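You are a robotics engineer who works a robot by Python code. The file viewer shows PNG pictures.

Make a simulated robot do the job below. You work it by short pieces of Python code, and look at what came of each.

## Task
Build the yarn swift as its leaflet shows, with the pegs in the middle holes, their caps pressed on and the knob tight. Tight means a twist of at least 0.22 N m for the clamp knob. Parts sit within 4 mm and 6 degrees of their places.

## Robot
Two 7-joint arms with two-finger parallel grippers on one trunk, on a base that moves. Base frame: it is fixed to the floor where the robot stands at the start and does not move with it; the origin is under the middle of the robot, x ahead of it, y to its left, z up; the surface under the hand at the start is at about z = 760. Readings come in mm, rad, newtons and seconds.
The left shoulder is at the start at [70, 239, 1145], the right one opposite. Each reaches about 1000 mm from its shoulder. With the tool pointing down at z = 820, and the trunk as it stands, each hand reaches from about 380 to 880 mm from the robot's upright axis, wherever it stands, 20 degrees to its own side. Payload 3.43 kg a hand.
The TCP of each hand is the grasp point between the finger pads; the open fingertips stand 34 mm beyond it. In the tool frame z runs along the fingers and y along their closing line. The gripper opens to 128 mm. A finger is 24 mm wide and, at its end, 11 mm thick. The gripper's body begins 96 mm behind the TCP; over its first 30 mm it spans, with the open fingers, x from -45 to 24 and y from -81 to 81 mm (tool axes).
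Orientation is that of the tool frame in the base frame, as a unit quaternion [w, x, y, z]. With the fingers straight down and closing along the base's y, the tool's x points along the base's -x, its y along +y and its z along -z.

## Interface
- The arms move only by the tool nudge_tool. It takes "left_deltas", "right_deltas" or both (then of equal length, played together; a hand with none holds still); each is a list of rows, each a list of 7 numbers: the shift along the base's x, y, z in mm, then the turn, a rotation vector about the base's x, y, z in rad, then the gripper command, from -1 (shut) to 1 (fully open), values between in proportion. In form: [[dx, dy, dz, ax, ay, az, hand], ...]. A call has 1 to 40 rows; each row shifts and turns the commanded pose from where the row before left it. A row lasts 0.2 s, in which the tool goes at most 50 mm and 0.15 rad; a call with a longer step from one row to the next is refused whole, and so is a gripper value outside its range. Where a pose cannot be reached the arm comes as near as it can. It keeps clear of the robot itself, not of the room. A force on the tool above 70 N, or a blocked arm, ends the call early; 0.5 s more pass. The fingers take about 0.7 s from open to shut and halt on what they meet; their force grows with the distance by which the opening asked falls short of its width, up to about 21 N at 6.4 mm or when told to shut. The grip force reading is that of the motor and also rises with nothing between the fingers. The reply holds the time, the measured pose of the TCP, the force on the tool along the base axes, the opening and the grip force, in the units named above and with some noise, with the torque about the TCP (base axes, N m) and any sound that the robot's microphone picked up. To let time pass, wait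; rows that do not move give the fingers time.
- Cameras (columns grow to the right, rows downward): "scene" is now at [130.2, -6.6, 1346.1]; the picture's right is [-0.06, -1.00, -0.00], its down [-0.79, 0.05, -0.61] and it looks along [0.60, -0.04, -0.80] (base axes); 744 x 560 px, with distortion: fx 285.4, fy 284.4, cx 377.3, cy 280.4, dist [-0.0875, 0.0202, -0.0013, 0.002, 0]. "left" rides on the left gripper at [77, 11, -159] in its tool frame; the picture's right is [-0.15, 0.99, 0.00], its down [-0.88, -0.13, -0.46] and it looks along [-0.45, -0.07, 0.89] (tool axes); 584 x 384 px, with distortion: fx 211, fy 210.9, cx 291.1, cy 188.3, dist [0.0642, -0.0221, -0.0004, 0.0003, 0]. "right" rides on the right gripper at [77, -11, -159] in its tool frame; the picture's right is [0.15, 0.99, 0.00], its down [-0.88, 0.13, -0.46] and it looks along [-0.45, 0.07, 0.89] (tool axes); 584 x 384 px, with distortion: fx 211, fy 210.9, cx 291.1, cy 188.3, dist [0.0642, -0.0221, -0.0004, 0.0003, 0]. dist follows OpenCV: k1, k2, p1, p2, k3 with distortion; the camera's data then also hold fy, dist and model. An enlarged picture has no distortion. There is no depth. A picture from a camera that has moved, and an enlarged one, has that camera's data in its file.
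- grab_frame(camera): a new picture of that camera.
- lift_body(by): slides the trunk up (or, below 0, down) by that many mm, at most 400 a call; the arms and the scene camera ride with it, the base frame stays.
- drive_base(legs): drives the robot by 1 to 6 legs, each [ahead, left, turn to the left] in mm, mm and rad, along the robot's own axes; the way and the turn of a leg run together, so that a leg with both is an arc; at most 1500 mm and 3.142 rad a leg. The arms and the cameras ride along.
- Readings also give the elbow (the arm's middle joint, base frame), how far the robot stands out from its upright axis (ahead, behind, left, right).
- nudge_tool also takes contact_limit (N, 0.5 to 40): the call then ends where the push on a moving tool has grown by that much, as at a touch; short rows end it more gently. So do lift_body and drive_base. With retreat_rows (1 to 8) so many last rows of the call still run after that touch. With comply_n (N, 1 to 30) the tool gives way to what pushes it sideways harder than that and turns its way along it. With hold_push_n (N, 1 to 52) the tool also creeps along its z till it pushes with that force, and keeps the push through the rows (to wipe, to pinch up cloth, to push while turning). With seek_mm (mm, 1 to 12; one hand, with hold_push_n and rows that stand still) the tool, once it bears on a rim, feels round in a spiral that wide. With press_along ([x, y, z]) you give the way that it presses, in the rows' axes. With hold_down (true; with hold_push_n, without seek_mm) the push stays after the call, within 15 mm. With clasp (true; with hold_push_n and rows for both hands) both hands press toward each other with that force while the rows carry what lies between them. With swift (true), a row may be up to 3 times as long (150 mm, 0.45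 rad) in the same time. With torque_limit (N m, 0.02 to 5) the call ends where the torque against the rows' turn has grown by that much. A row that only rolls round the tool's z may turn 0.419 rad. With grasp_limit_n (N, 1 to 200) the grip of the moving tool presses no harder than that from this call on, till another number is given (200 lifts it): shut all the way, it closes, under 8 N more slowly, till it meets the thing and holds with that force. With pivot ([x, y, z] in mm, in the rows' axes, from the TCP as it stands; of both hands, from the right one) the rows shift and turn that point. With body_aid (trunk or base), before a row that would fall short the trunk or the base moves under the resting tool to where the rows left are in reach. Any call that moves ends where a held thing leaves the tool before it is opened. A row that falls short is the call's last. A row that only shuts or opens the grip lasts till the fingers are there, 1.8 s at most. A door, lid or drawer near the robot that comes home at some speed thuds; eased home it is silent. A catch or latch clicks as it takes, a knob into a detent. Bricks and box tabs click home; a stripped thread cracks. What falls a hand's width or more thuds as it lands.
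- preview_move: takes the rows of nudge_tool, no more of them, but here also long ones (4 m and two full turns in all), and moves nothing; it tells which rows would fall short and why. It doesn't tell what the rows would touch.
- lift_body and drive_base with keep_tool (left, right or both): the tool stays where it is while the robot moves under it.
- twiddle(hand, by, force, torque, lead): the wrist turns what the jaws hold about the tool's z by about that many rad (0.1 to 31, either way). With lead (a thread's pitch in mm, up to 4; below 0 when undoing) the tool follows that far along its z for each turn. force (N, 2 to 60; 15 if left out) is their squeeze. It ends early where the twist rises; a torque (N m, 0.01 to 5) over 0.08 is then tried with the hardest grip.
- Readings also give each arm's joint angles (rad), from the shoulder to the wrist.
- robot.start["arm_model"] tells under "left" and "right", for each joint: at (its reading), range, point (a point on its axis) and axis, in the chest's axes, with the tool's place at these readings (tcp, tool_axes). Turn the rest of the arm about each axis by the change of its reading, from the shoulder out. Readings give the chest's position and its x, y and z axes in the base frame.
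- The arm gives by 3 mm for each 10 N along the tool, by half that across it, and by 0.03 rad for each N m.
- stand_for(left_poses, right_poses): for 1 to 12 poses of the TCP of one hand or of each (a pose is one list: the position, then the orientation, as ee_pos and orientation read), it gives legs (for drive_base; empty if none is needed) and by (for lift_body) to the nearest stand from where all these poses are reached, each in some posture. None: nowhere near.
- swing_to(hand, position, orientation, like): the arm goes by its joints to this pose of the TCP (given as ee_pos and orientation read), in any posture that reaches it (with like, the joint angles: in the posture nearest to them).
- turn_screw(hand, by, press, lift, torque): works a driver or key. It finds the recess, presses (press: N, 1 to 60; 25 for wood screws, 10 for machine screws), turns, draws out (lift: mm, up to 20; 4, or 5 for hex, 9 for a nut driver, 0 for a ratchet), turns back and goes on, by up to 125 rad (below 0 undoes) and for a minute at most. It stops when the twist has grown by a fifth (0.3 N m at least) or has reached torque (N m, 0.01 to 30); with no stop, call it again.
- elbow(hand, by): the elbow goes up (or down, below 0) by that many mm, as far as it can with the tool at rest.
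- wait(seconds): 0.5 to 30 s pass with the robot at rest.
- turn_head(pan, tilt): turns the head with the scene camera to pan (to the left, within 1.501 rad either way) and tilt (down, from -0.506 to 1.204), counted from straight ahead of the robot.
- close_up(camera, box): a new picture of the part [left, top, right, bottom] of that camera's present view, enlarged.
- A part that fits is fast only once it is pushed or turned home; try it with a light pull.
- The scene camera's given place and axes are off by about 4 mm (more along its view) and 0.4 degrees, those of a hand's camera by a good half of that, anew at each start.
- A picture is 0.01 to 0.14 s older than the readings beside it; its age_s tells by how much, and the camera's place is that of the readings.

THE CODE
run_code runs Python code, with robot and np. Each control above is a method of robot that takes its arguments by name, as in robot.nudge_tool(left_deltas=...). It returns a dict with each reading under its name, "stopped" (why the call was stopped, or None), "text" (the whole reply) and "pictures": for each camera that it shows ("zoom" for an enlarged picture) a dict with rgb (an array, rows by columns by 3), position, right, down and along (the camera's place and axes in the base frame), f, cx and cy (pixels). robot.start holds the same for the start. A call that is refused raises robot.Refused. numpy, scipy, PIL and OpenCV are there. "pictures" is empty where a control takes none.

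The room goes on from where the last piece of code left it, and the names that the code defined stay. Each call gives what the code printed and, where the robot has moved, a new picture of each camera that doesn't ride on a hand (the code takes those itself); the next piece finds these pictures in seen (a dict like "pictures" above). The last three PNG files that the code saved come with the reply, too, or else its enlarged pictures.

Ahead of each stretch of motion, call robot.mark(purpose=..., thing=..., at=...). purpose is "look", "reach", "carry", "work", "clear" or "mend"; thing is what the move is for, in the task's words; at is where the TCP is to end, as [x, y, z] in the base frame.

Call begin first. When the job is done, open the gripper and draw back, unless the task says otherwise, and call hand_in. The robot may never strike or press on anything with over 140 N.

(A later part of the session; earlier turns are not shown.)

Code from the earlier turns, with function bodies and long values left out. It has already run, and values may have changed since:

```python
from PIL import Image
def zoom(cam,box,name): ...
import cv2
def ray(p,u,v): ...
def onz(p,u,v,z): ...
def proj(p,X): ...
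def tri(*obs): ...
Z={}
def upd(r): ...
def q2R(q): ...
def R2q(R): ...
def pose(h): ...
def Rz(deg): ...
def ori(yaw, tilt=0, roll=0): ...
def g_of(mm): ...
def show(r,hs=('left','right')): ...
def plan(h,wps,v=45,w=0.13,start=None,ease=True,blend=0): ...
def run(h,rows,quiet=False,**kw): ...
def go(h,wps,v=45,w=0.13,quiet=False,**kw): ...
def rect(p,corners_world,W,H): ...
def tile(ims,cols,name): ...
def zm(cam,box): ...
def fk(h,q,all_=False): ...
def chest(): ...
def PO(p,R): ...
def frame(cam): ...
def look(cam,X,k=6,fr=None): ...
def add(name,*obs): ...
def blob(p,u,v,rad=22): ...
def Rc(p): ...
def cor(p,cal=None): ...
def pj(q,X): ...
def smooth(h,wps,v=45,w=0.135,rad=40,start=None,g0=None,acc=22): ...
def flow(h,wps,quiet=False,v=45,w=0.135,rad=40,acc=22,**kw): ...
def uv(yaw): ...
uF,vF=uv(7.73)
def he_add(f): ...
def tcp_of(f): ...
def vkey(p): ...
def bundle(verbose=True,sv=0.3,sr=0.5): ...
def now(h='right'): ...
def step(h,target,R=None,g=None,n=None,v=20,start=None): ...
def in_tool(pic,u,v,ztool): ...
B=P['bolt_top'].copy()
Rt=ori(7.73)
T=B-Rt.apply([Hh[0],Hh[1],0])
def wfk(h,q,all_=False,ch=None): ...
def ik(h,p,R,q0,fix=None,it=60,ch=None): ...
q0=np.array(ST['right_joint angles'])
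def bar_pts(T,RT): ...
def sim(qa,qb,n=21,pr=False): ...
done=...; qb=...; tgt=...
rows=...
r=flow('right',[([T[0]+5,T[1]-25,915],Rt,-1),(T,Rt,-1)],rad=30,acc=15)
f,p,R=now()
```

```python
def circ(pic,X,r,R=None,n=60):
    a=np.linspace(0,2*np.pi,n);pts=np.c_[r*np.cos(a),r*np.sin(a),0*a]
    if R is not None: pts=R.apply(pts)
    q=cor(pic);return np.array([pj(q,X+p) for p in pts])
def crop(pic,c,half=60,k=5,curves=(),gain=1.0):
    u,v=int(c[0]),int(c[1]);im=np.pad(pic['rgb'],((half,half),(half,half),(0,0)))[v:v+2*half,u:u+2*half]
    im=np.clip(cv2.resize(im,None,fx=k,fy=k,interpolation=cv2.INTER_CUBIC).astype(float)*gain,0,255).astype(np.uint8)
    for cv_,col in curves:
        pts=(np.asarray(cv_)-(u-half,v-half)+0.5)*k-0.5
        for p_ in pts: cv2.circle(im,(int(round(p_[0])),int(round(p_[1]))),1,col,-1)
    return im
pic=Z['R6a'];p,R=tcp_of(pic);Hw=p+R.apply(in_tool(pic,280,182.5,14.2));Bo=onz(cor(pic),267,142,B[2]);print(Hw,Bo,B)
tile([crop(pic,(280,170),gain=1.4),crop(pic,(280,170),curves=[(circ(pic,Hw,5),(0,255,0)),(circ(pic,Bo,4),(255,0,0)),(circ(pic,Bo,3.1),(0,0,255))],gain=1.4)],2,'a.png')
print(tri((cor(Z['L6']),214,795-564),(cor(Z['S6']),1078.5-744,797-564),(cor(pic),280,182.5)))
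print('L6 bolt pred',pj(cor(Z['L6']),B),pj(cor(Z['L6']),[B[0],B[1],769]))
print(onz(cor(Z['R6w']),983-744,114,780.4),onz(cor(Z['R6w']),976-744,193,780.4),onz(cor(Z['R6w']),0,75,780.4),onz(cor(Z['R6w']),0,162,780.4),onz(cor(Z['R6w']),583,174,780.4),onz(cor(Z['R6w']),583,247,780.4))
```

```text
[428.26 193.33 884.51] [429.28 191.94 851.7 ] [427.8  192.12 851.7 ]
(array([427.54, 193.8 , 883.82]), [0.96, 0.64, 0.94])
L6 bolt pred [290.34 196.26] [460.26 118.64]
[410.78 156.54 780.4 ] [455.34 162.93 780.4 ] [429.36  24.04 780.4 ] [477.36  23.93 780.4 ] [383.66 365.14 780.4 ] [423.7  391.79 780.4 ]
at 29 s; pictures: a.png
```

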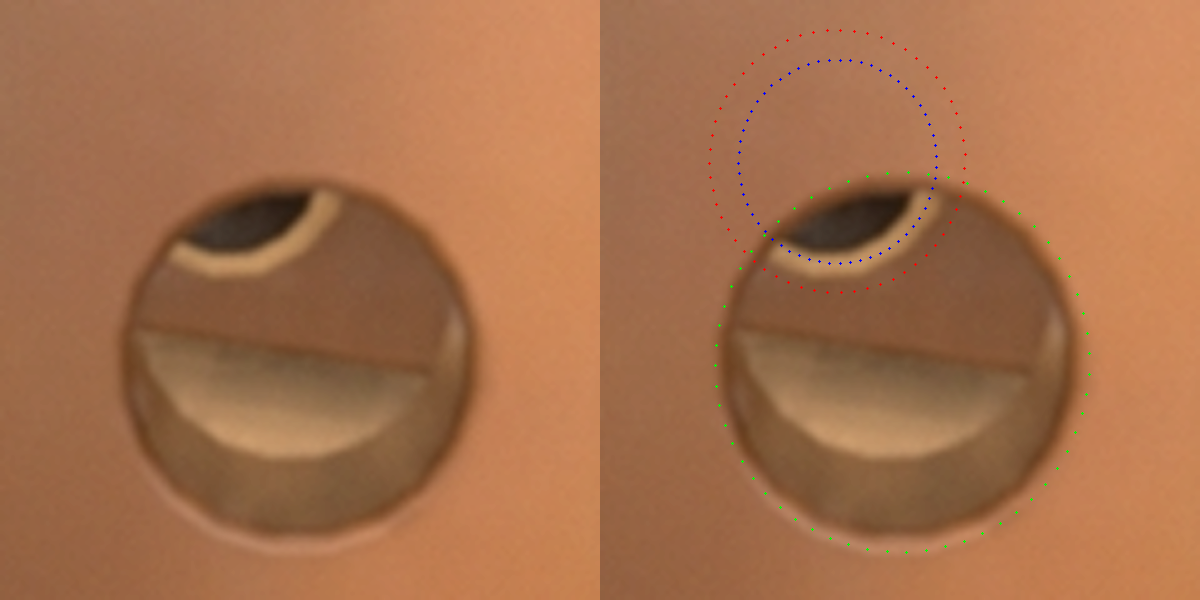

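```python
Bo=onz(cor(pic),264,140,B[2]);d=Bo-Hw;print(d)
dy=np.radians(7.73-8.2)
r=run('right',[[d[0],d[1],-9,0,0,dy,-1],[0,0,-9.5,0,0,0,-1]],pivot=[float(x) for x in (Hw-p)])
pic=zm('right',[249,100,346,164]);he_add(pic);p,R=tcp_of(pic);Hw=p+R.apply(in_tool(pic,280,182.5,14.2));print(p,Hw)
Bh=np.array([Hw[0],Hw[1],B[2]])
tile([crop(pic,(280,170),gain=1.4),crop(pic,(280,170),curves=[(circ(pic,Hw,4.7),(0,255,0)),(circ(pic,Bh,3.9),(255,0,0)),(circ(pic,Bh,3.0),(0,0,255))],gain=1.4)],2,'a.png')
```

```text
[  0.86  -1.93 -32.81]
t 30.0 stopped: None
right [466.9 196.4 881.8] ypr [ 7.22  0.14 -0.34] F [-1.0, 0.6, -2.3] T [0.02, -0.1, -0.03] gap 44.7 gf 21.2
   q [1.641, 0.126, -1.721, 1.787, 1.609, -1.419, 1.895] elb [579.6, -119.7, 1173.2]
  * right joints allow a turn about the tool's z of : [1.047, -4.887]
[466.06 197.34 881.3 ] [427.92 191.7  867.24]
at 30 s; pictures: scene, a.png
```

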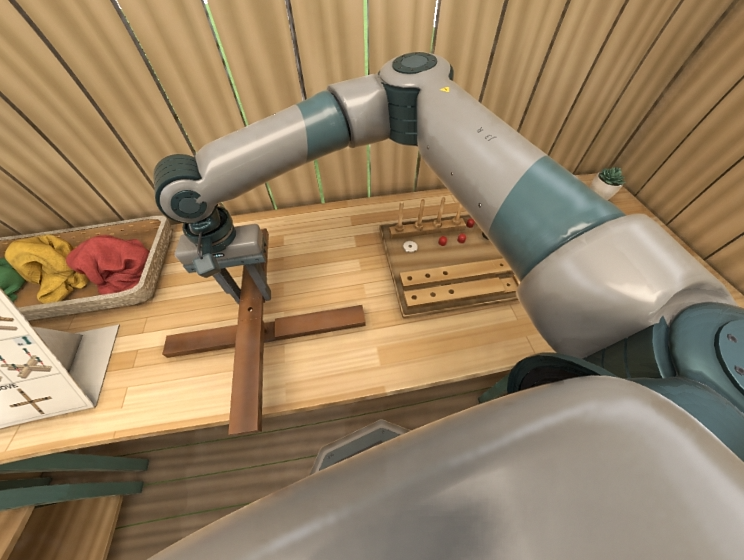

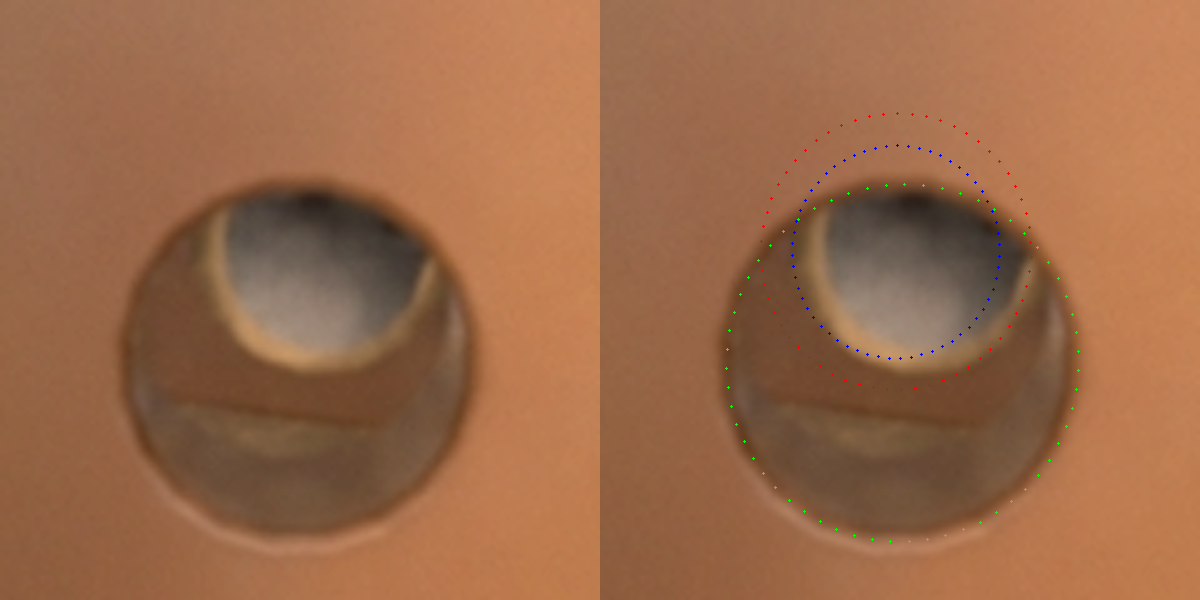

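```python
piv=[float(x) for x in (Hw-p)]
rows=[[-0.2,0.7,-3,0,0,0.004,-1]]+[[0,0,-5,0,0,0,-1]]*17+[[0,0,-2,0,0,0,-1]]*2
r=run('right',rows,contact_limit=6,pivot=piv)
f,p,R=now();print(p)
tile([zm('right',[150,30,440,220])['rgb'],look('left',[428,192,790])['rgb'],look('scene',[428,192,790])['rgb']],2,'a.png')
```

```text
t 31.7 stopped: stopped in row 6 (right hand): the force on the tool changed by as much as was asked; the commanded pose now lies on the row's line, as far along as the tool got
right [466.5 197.3 862. ] ypr [ 7.68  0.14 -0.45] F [0.7, 0.0, -3.1] T [0.05, -0.12, -0.03] gap 44.7 gf 20.7
   q [1.609, 0.119, -1.74, 1.782, 1.573, -1.405, 1.894] elb [580.2, -115.4, 1154.6]
  * right joints allow a turn about the tool's z of : [1.047, -4.887]
  * stopped in row 6 (right hand) : the force on the tool changed by as much as was asked; the commanded pose now lies on the row's line, as far along as the tool got
[464.7  197.68 862.45]
at 32 s; pictures: scene, a.png
```

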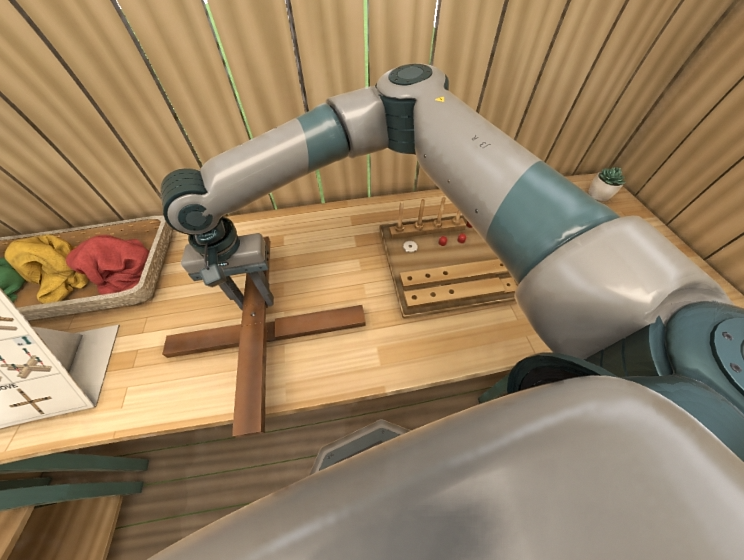

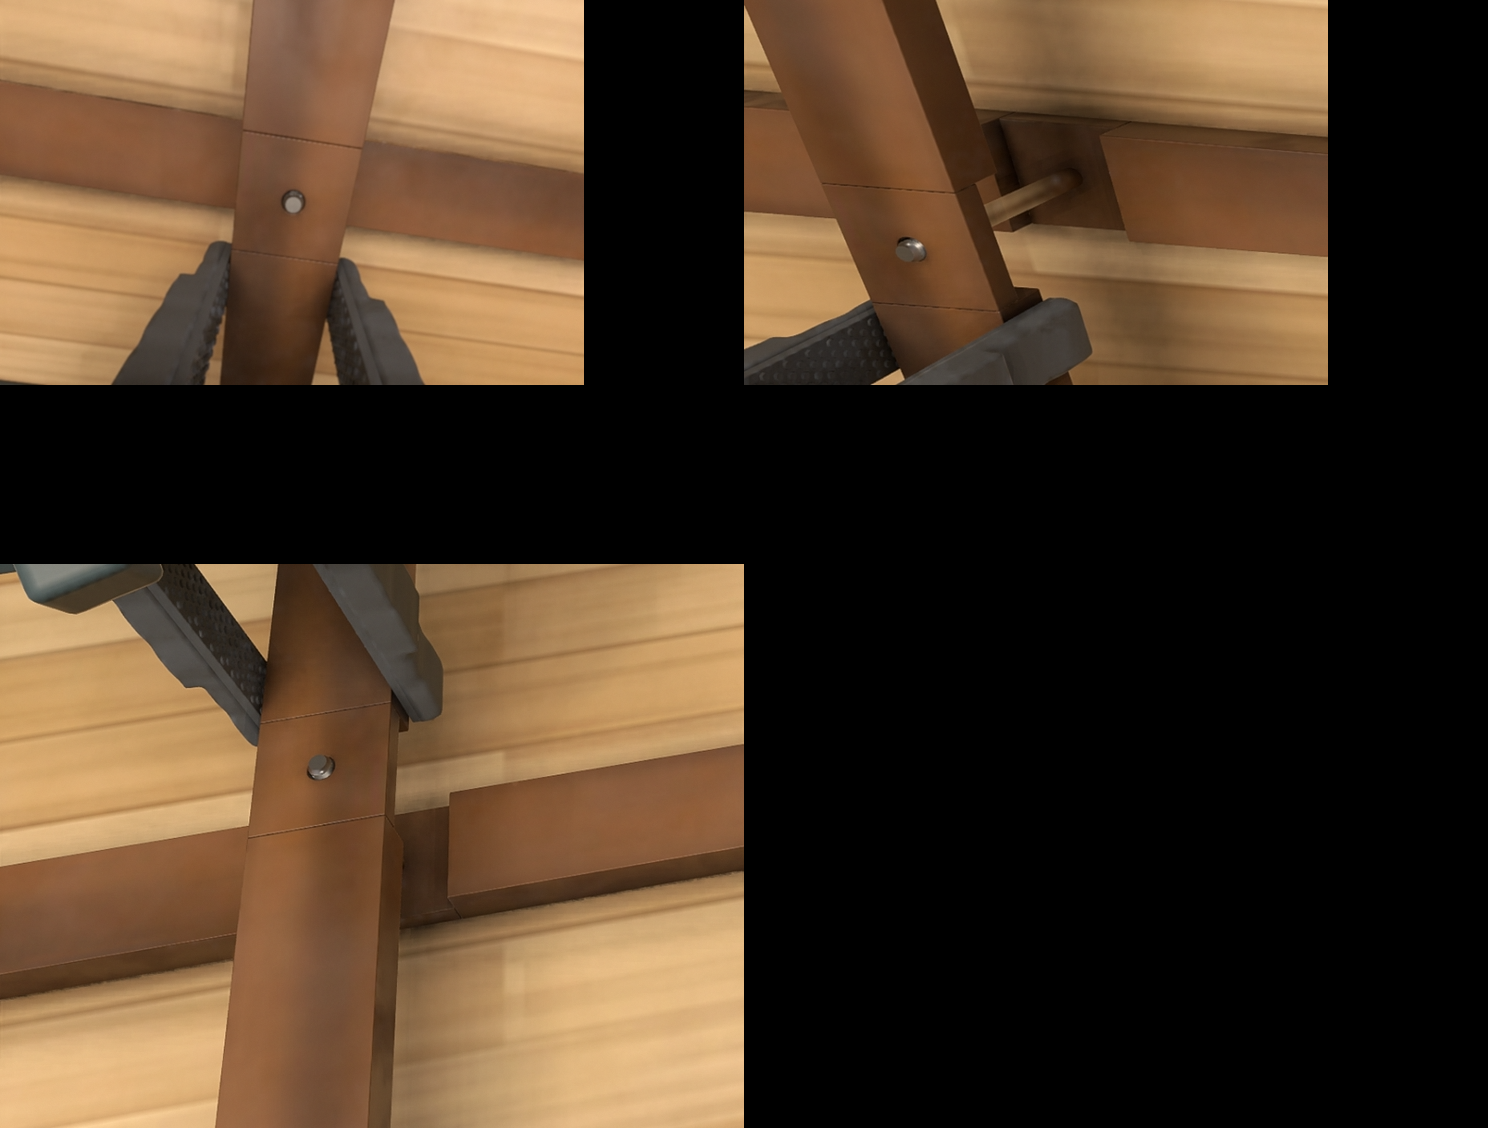

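```python
rows=[[0,0,-5,0,0,0,-1]]*13+[[0,0,-2,0,0,0,-1]]*2
r=run('right',rows,contact_limit=9)
f,p,R=now();print(p)
tile([zm('right',[150,30,440,220])['rgb'],look('left',[428,192,790])['rgb'],look('scene',[428,192,790])['rgb'],look('left',[428,192,780],2.5)['rgb']],2,'a.png')
```

```text
t 35.1 stopped: stopped in row 14 (right hand): the force on the tool changed by as much as was asked; the commanded pose now lies on the row's line, as far along as the tool got
right [466.2 197.6 802.6] ypr [ 7.68  0.14 -0.45] F [1.6, -0.9, -1.3] T [-0.02, -0.12, -0.02] gap 44.7 gf 20.8
   q [1.52, 0.106, -1.792, 1.749, 1.478, -1.361, 1.892] elb [577.7, -114.3, 1115.4]
  * right joints allow a turn about the tool's z of : [1.047, -4.887]
  * stopped in row 14 (right hand) : the force on the tool changed by as much as was asked; the commanded pose now lies on the row's line, as far along as the tool got
[464.44 198.02 803.8 ]
at 35 s; pictures: scene, a.png
```

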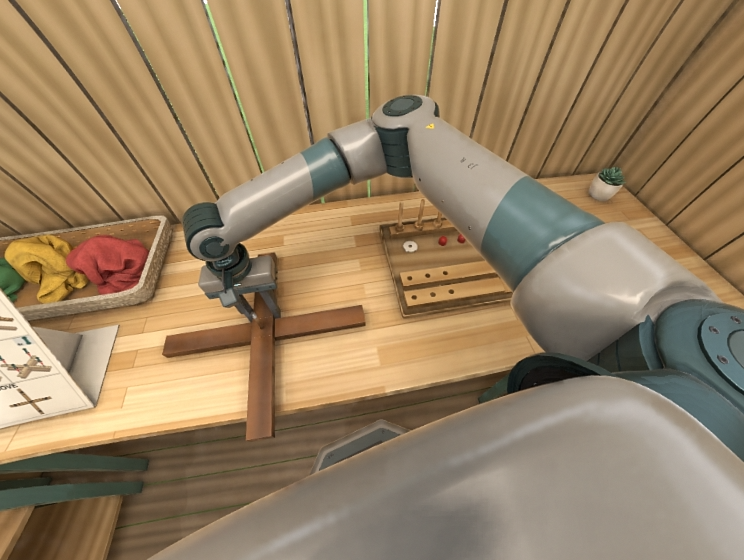

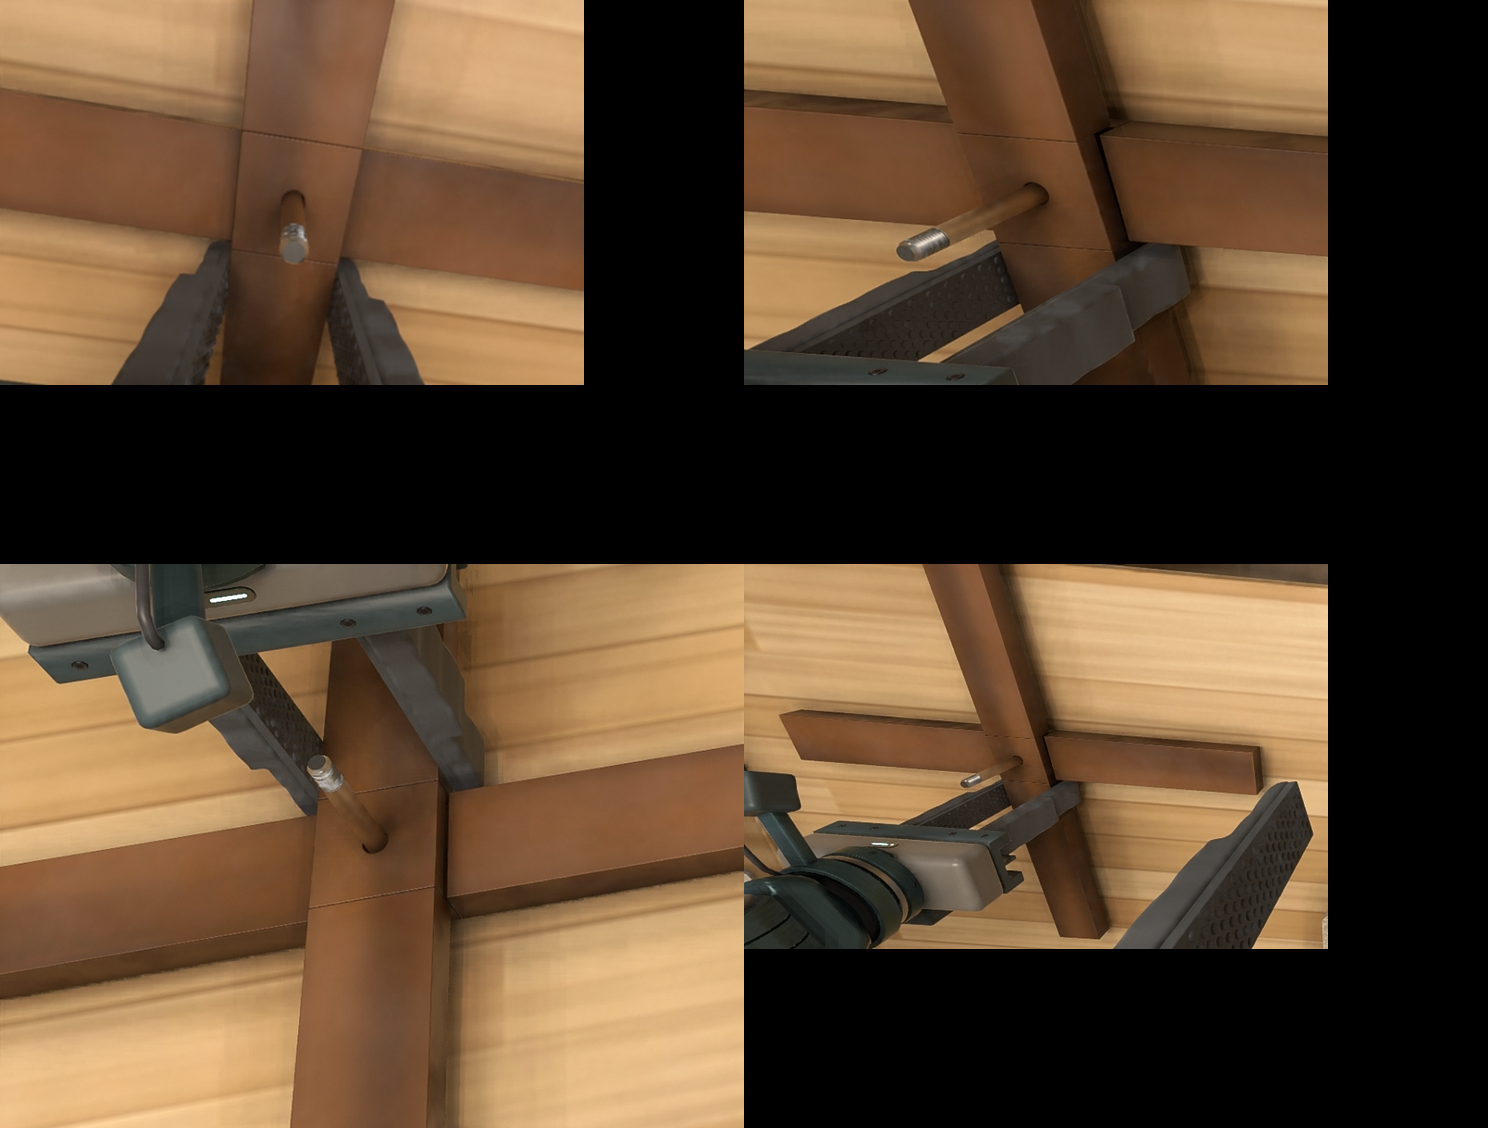

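```python
rows=[[-0.4,0.2,-3,0,0,0,-1]]+[[0,0,-2.5,0,0,0,-1]]*4
r=run('right',rows,contact_limit=14)
f,p,R=now();print(p)
tile([zm('right',[150,30,440,220])['rgb'],look('left',[428,192,790])['rgb'],look('scene',[428,192,790])['rgb'],look('left',[428,192,780],2.5)['rgb']],2,'a.png')
```

```text
t 36.6 stopped: stopped in row 5 (right hand): the force on the tool changed by as much as was asked; the commanded pose now lies on the row's line, as far along as the tool got
right [466.2 198.2 802.9] ypr [ 7.68  0.14 -0.45] F [-0.4, -1.6, -2.8] T [-0.03, -0.11, 0.05] gap 44.7 gf 21.0
   q [1.517, 0.106, -1.791, 1.747, 1.477, -1.363, 1.89] elb [579.5, -113.5, 1116.7]
  * right joints allow a turn about the tool's z of : [1.047, -4.887]
  * stopped in row 5 (right hand) : the force on the tool changed by as much as was asked; the commanded pose now lies on the row's line, as far along as the tool got
[465.01 198.34 802.02]
at 37 s; pictures: scene, a.png
```

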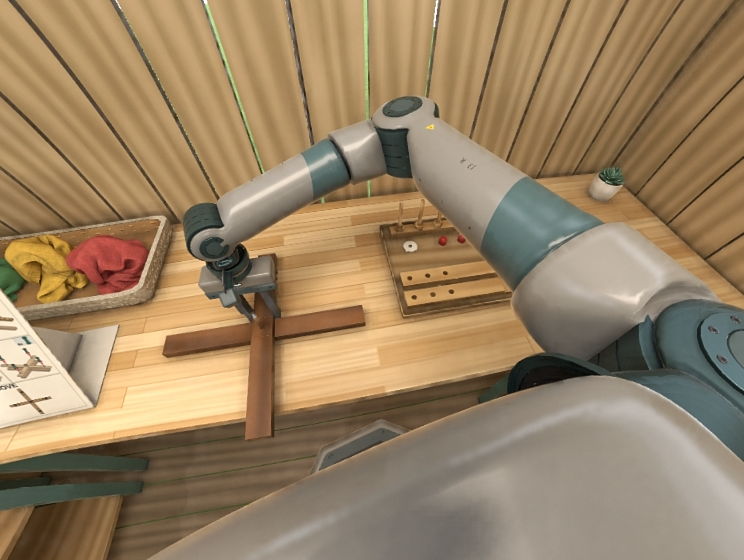

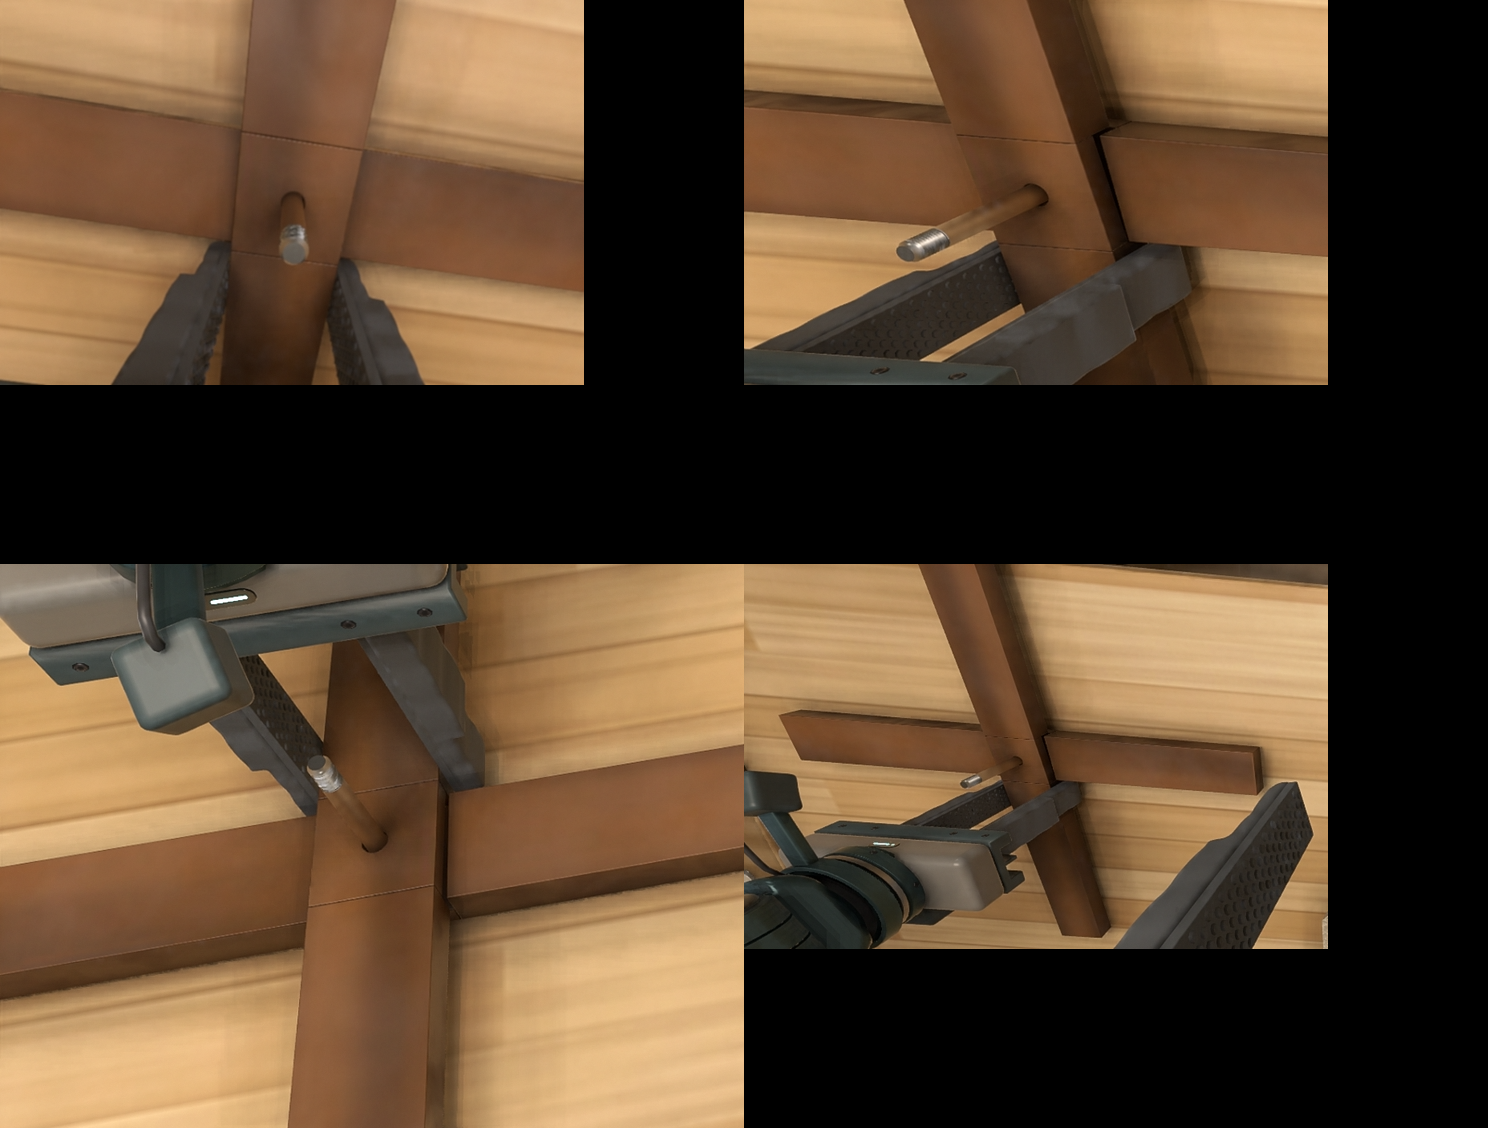

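```python
Z['R7']=zm('right',[249,85,346,149]);Z['R7b']=zm('right',[249,120,346,184]);Z['L7']=look('left',[428,200,785]);Z['S7']=look('scene',[428,185,785])
tile([crop(Z['L7'],pj(cor(Z['L7']),[424,212,783]),half=110,k=3,gain=1.5),crop(Z['S7'],pj(cor(Z['S7']),[428,172,783]),half=110,k=3,gain=1.5)],2,'a.png')
tile([Z['R7']['rgb'],Z['R7b']['rgb']],2,'b.png')
Z['S7w']=zm('scene',[150,270,400,458]);Image.fromarray(Z['S7w']['rgb']).save('c.png')
print(pj(cor(Z['L7']),[424,212,783]),pj(cor(Z['S7']),[428,172,783]))
```

```text
[323.03 191.27] [415.37 278.92]
at 37 s; pictures: a.png, b.png, c.png
```

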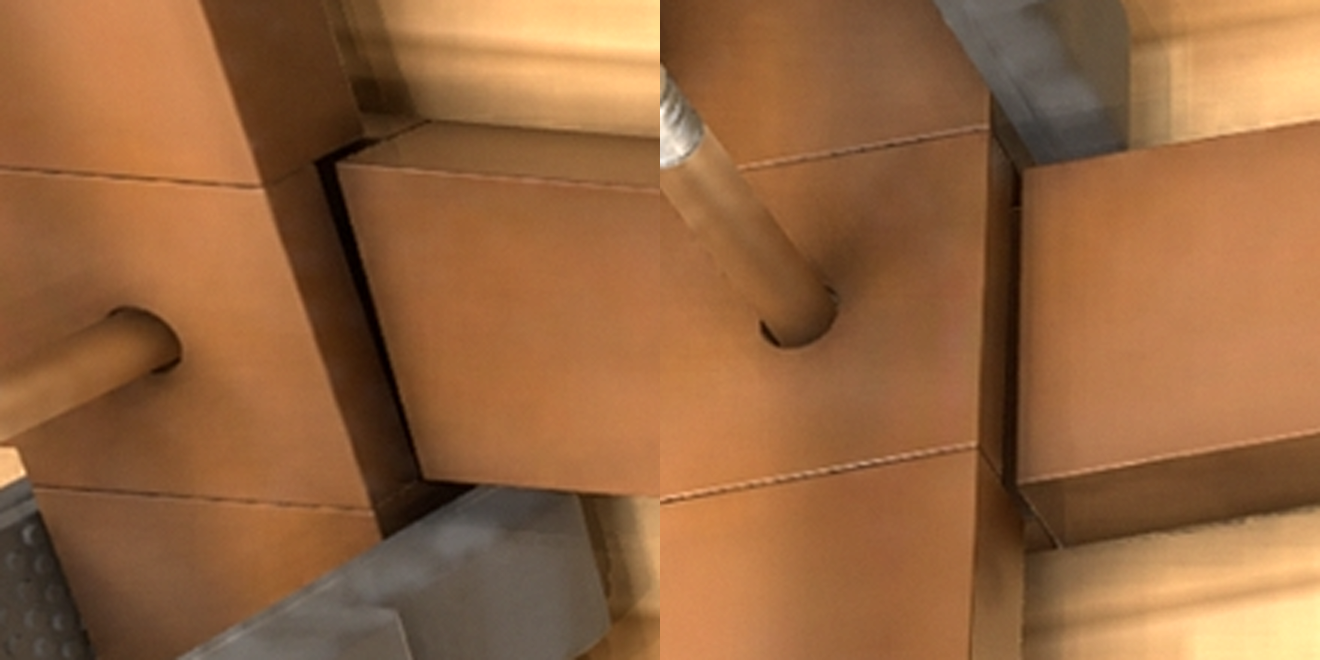

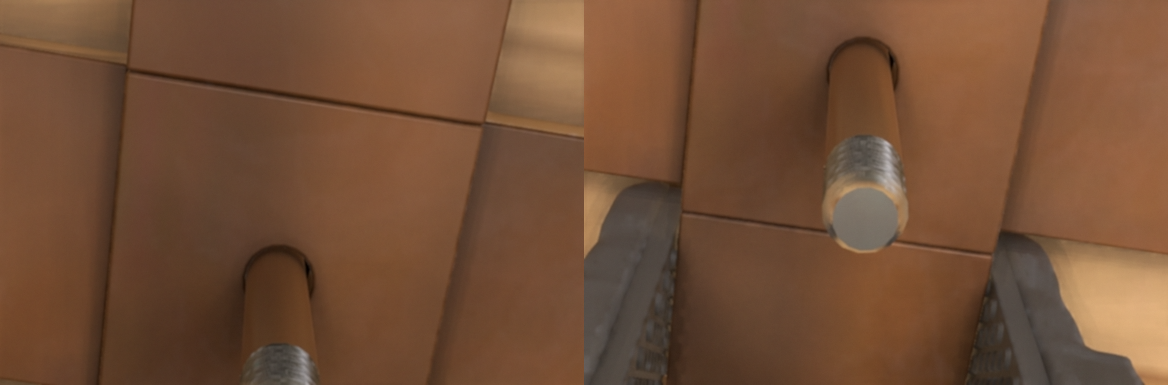

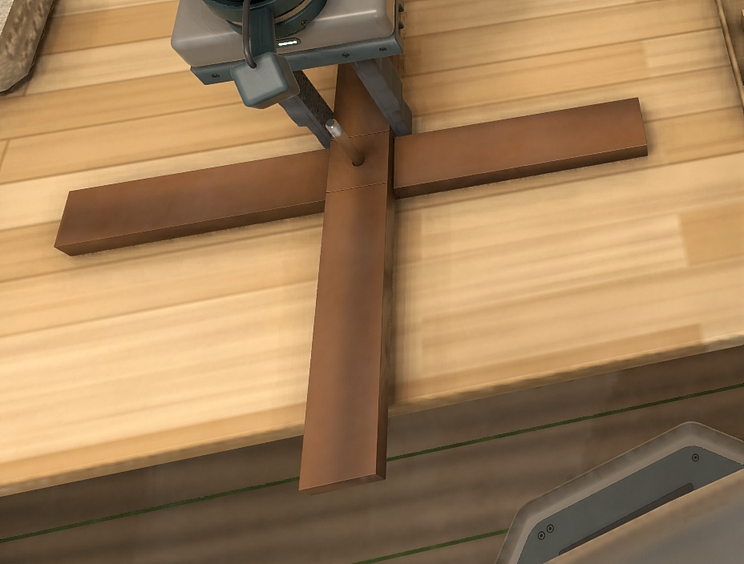

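```python
cl,cs,cr,cr2=cor(Z['L7']),cor(Z['S7']),cor(Z['R7']),cor(Z['R7b'])
Lc=lambda x,y:(cl,213+(x+.5)/3-.5,81+(y+.5)/3-.5)
Sc=lambda x,y:(cs,305+(x-660+.5)/3-.5,168+(y+.5)/3-.5)
def loc(X): d=X-np.array([427.8,192.1,0]);return np.array([d@vF,d@uF,X[2]])
obs={'x near-left':[Lc(264,187),(cr,484,125)],'x far-left':[Lc(372,511),(cr2,993-584,256)],'x near-right':[Sc(977,446),(cr,127,71)],'x far-right':[Sc(989,128),(cr2,682-584,212),Lc(33,485)],
'hole':[Lc(148,340),Sc(799,314),(cr,279,280)]}
for k,o in obs.items():
    X,e=tri(*o);print(k,loc(X),e)
for k,o,z in(('foot nl',Lc(338,162),780.4),('foot fl',Lc(424,478),780.4),('foot nr',Sc(1018,484),780.4),('foot fr',Sc(1025,170),780.4),('foot bottom nl',Lc(427,121),758.4),('foot bottom nr',Sc(1058,547),758.4)):
    print(k,loc(onz(*o,z)))
for z in(778,780,782):print(z,'ceil nl',loc(onz(*Lc(316,162),z)),'bot nl',loc(onz(*Lc(362,137),z-11)),'ceil fl',loc(onz(*Lc(416,481),z)))
for uv_ in((0,46),(125,65),(486,123),(583,138)): print('foot near edge',loc(onz(cr,*uv_,780.4)))
for uv_ in((0,172),(95,184),(420,232),(583,251)): print('foot far edge',loc(onz(cr2,*uv_,780.4)))
w=cor(Z['S7w'])
for uv_ in((299,490),(376,475)): print('near end',[loc(onz(w,*uv_,z)) for z in(790,795,800)])
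```

```text
x near-left [-23.39  22.77 790.25] [0.14, 0.14]
x far-left [ 22.55  22.88 788.16] [0.27, 0.27]
x near-right [-23.21 -21.69 793.53] [0.0, 0.0]
x far-right [ 22.62 -21.2  789.19] [0.89, 0.42, 0.83]
hole [ -0.26   1.03 790.22] [0.75, 1.02, 0.67]
foot nl [-24.04  25.44 780.4 ]
foot fl [ 20.4   25.06 780.4 ]
foot nr [-22.54 -22.73 780.4 ]
foot fr [ 21.79 -22.83 780.4 ]
foot bottom nl [-22.72  21.87 758.4 ]
foot bottom nr [-21.13 -21.29 758.4 ]
778 ceil nl [-22.9   20.67 778.  ] bot nl [-22.84  19.1  767.  ] ceil fl [ 22.05  21.98 778.  ]
780 ceil nl [-23.65  22.25 780.  ] bot nl [-23.57  20.65 769.  ] ceil fl [ 21.12  23.55 780.  ]
782 ceil nl [-24.4   23.83 782.  ] bot nl [-24.3  22.2 771. ] ceil fl [ 20.19  25.12 782.  ]
foot near edge [-22.74 -39.41 780.4 ]
foot near edge [-22.85 -23.19 780.4 ]
foot near edge [-22.78  24.73 780.4 ]
foot near edge [-22.83  37.86 780.4 ]
foot far edge [ 21.64 -37.02 780.4 ]
foot far edge [ 21.39 -23.19 780.4 ]
foot far edge [ 21.58  25.12 780.4 ]
foot far edge [ 20.9   49.72 780.4 ]
near end [array([-217.7 ,   27.37,  790.  ]), array([-218.52,   25.38,  795.  ]), array([-219.34,   23.39,  800.  ])]
near end [array([-218.43,  -18.37,  790.  ]), array([-219.24,  -19.94,  795.  ]), array([-220.05,  -21.51,  800.  ])]
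at 37 s; pictures: none, as the robot has not moved
```

```python
robot.mark(purpose='mend',thing='cross foot',at=[466,197,796])
f,p,R=now();piv=[float(x) for x in (np.array([428,192.5,785])-p)]
rv=-np.radians(2.5)*uF
rows=[[0.2,-0.3,0.5,*(rv/2),-1],[0.1,-0.2,0,*(rv/2),-1]]+[[0,0,-3,0,0,0,-1]]*5
rows=[[float(x) for x in r_] for r_ in rows]
r=run('right',rows,contact_limit=9,pivot=piv)
f,p,R=now();print(p)
tile([zm('right',[150,30,440,220])['rgb'],look('left',[428,192,790])['rgb'],look('scene',[428,192,790])['rgb'],look('left',[428,192,780],2.5)['rgb']],2,'a.png')
```

```text
t 38.2 stopped: stopped in row 5 (right hand): the force on the tool changed by as much as was asked; the commanded pose now lies on the row's line, as far along as the tool got
right [464.9 196.6 803.2] ypr [ 7.8  -2.3   0.07] F [1.0, 0.0, -2.0] T [-0.03, -0.07, 0.0] gap 44.7 gf 20.5
   q [1.524, 0.106, -1.799, 1.782, 1.431, -1.365, 1.936] elb [577.6, -113.4, 1115.7]
  * right joints allow a turn about the tool's z of : [1.047, -4.887]
  * stopped in row 5 (right hand) : the force on the tool changed by as much as was asked; the commanded pose now lies on the row's line, as far along as the tool got
[463.12 196.15 802.06]
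at 38 s; pictures: scene, a.png
```

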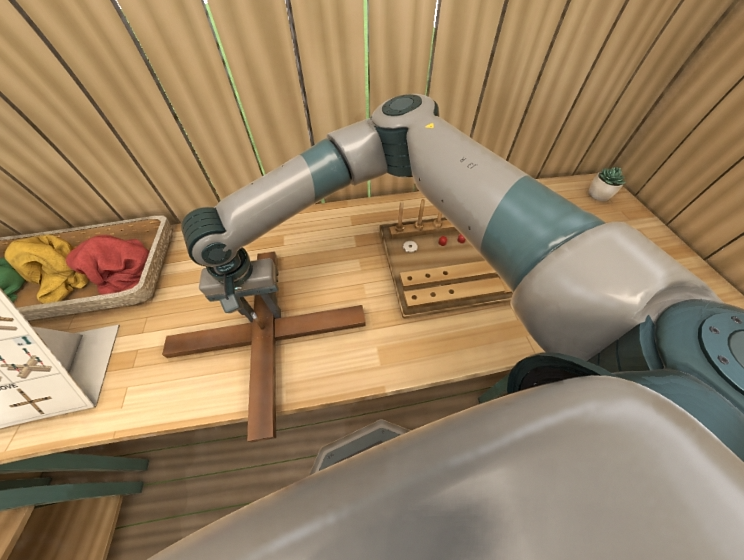

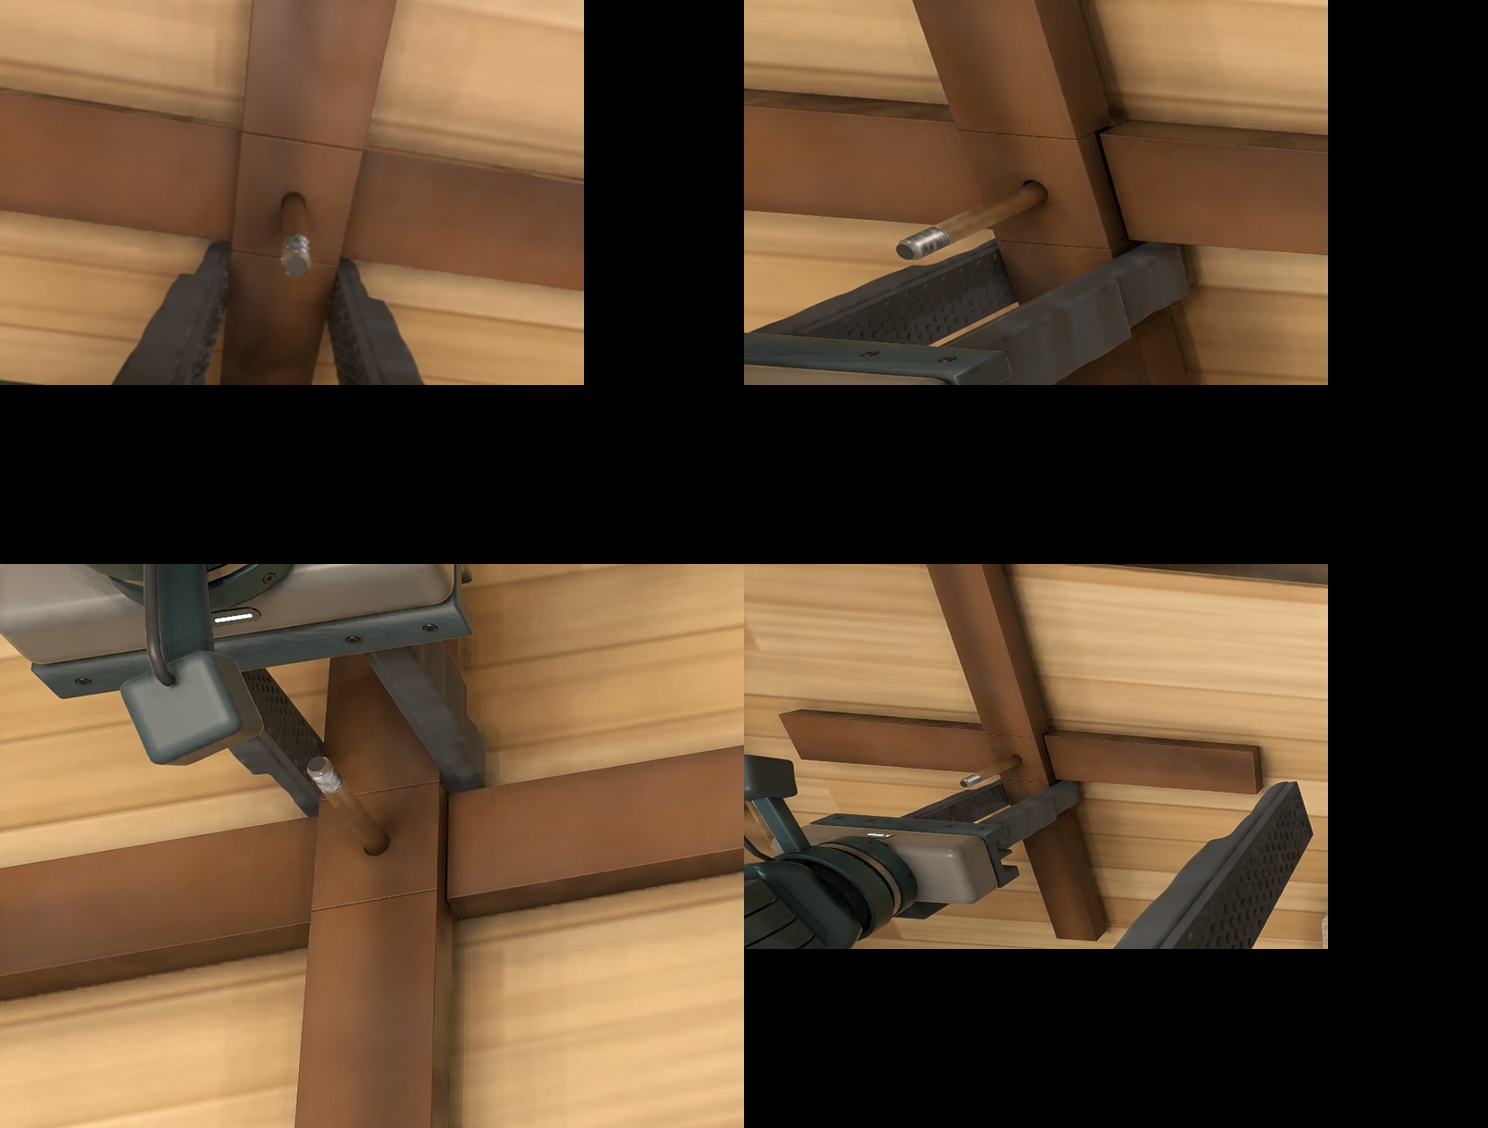

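```python
Z['R8']=zm('right',[249,85,346,149]);Z['R8b']=zm('right',[249,120,346,184]);Z['L8']=look('left',[428,200,785]);Z['S8']=look('scene',[428,185,785])
tile([crop(Z['L8'],(323,191),half=110,k=3,gain=1.5),crop(Z['S8'],(415,278),half=110,k=3,gain=1.5)],2,'a.png')
tile([crop(Z['R8'],(280,260),half=110,k=3,gain=1.5),crop(Z['R7'],(280,260),half=110,k=3,gain=1.5)],2,'b.png')
Z['S8w']=zm('scene',[150,270,400,458]);Image.fromarray(Z['S8w']['rgb']).save('c.png')
```

```text
at 38 s; pictures: a.png, b.png, c.png
```

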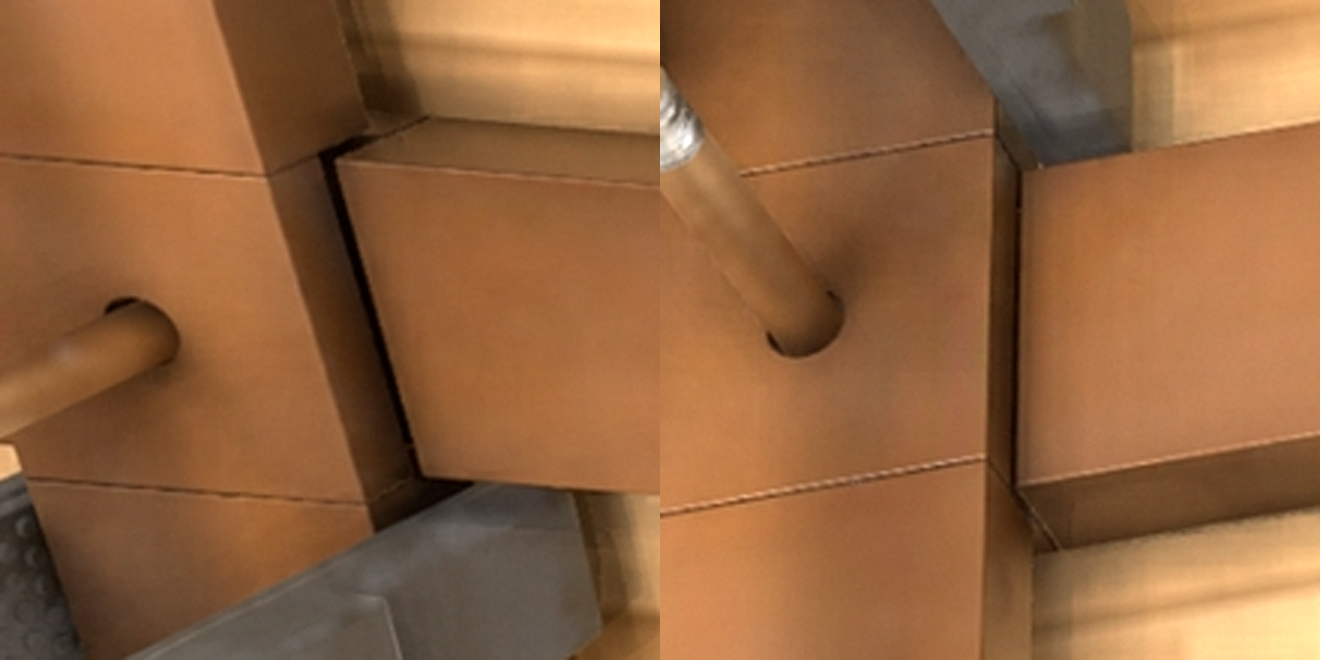

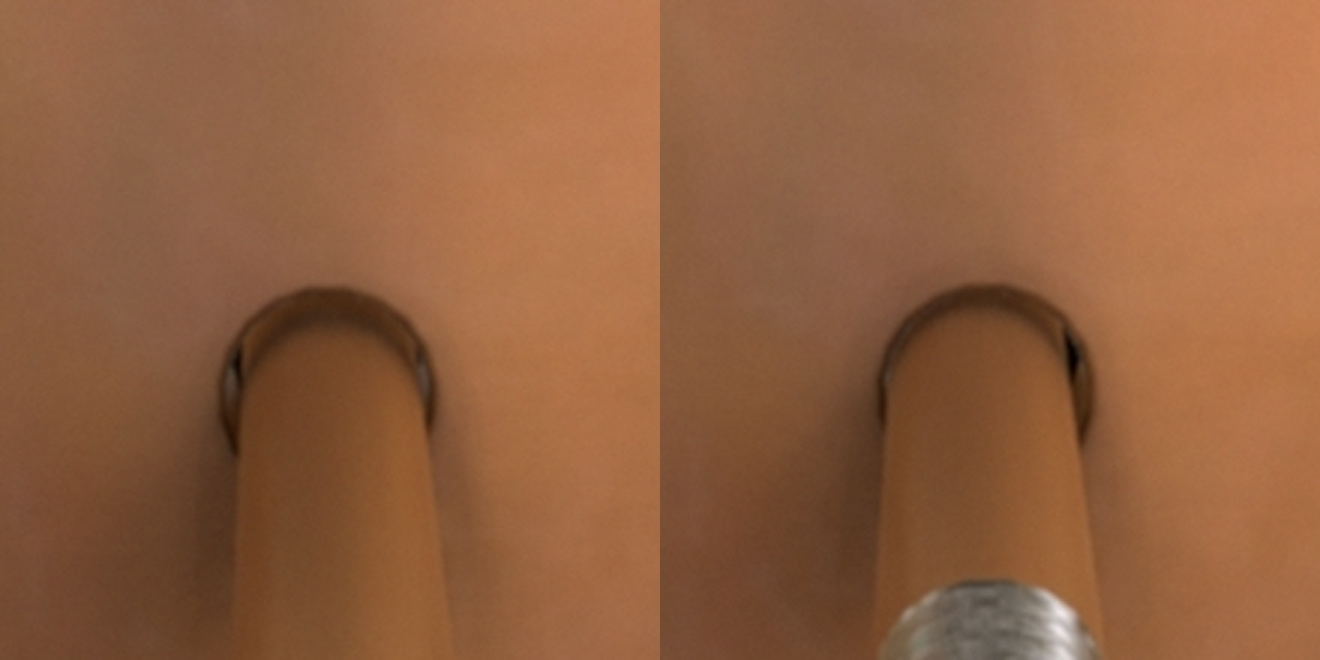

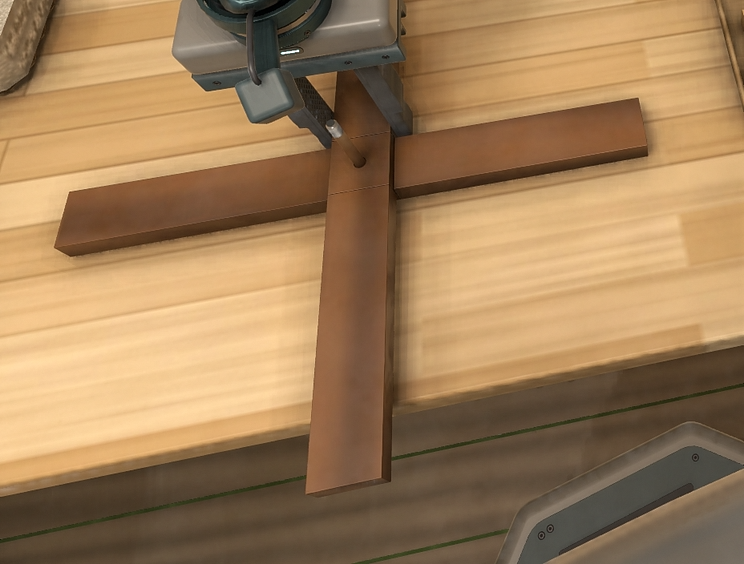

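```python
rows=[[0.5*vF[0],0.5*vF[1],-0.3,0,0,0,-1]]*3+[[0.15,0,-0.7,0,0,0,-1]]*2+[[0,0,-2.5,0,0,0,-1]]*4
rows=[[float(x) for x in r_] for r_ in rows]
r=run('right',rows,contact_limit=9)
f,p,R=now();print(p)
Z['R8']=zm('right',[249,85,346,149]);Z['L8']=look('left',[428,200,785]);Z['S8']=look('scene',[428,185,785])
tile([crop(Z['L8'],(323,191),half=110,k=3,gain=1.5),crop(Z['S8'],(415,278),half=110,k=3,gain=1.5),crop(Z['R8'],(280,260),half=110,k=3,gain=1.5)],2,'a.png')
```

```text
t 40.3 stopped: None
right [465.9 197.7 794.3] ypr [ 7.81 -2.64 -0.07] F [-0.9, -2.5, 6.4] T [0.02, -0.14, 0.02] gap 44.7 gf 20.9
   q [1.51, 0.103, -1.808, 1.77, 1.415, -1.358, 1.93] elb [574.0, -112.7, 1108.7]
  * right joints allow a turn about the tool's z of : [1.047, -4.887]
[464.24 197.58 794.28]
at 40 s; pictures: scene, a.png
```

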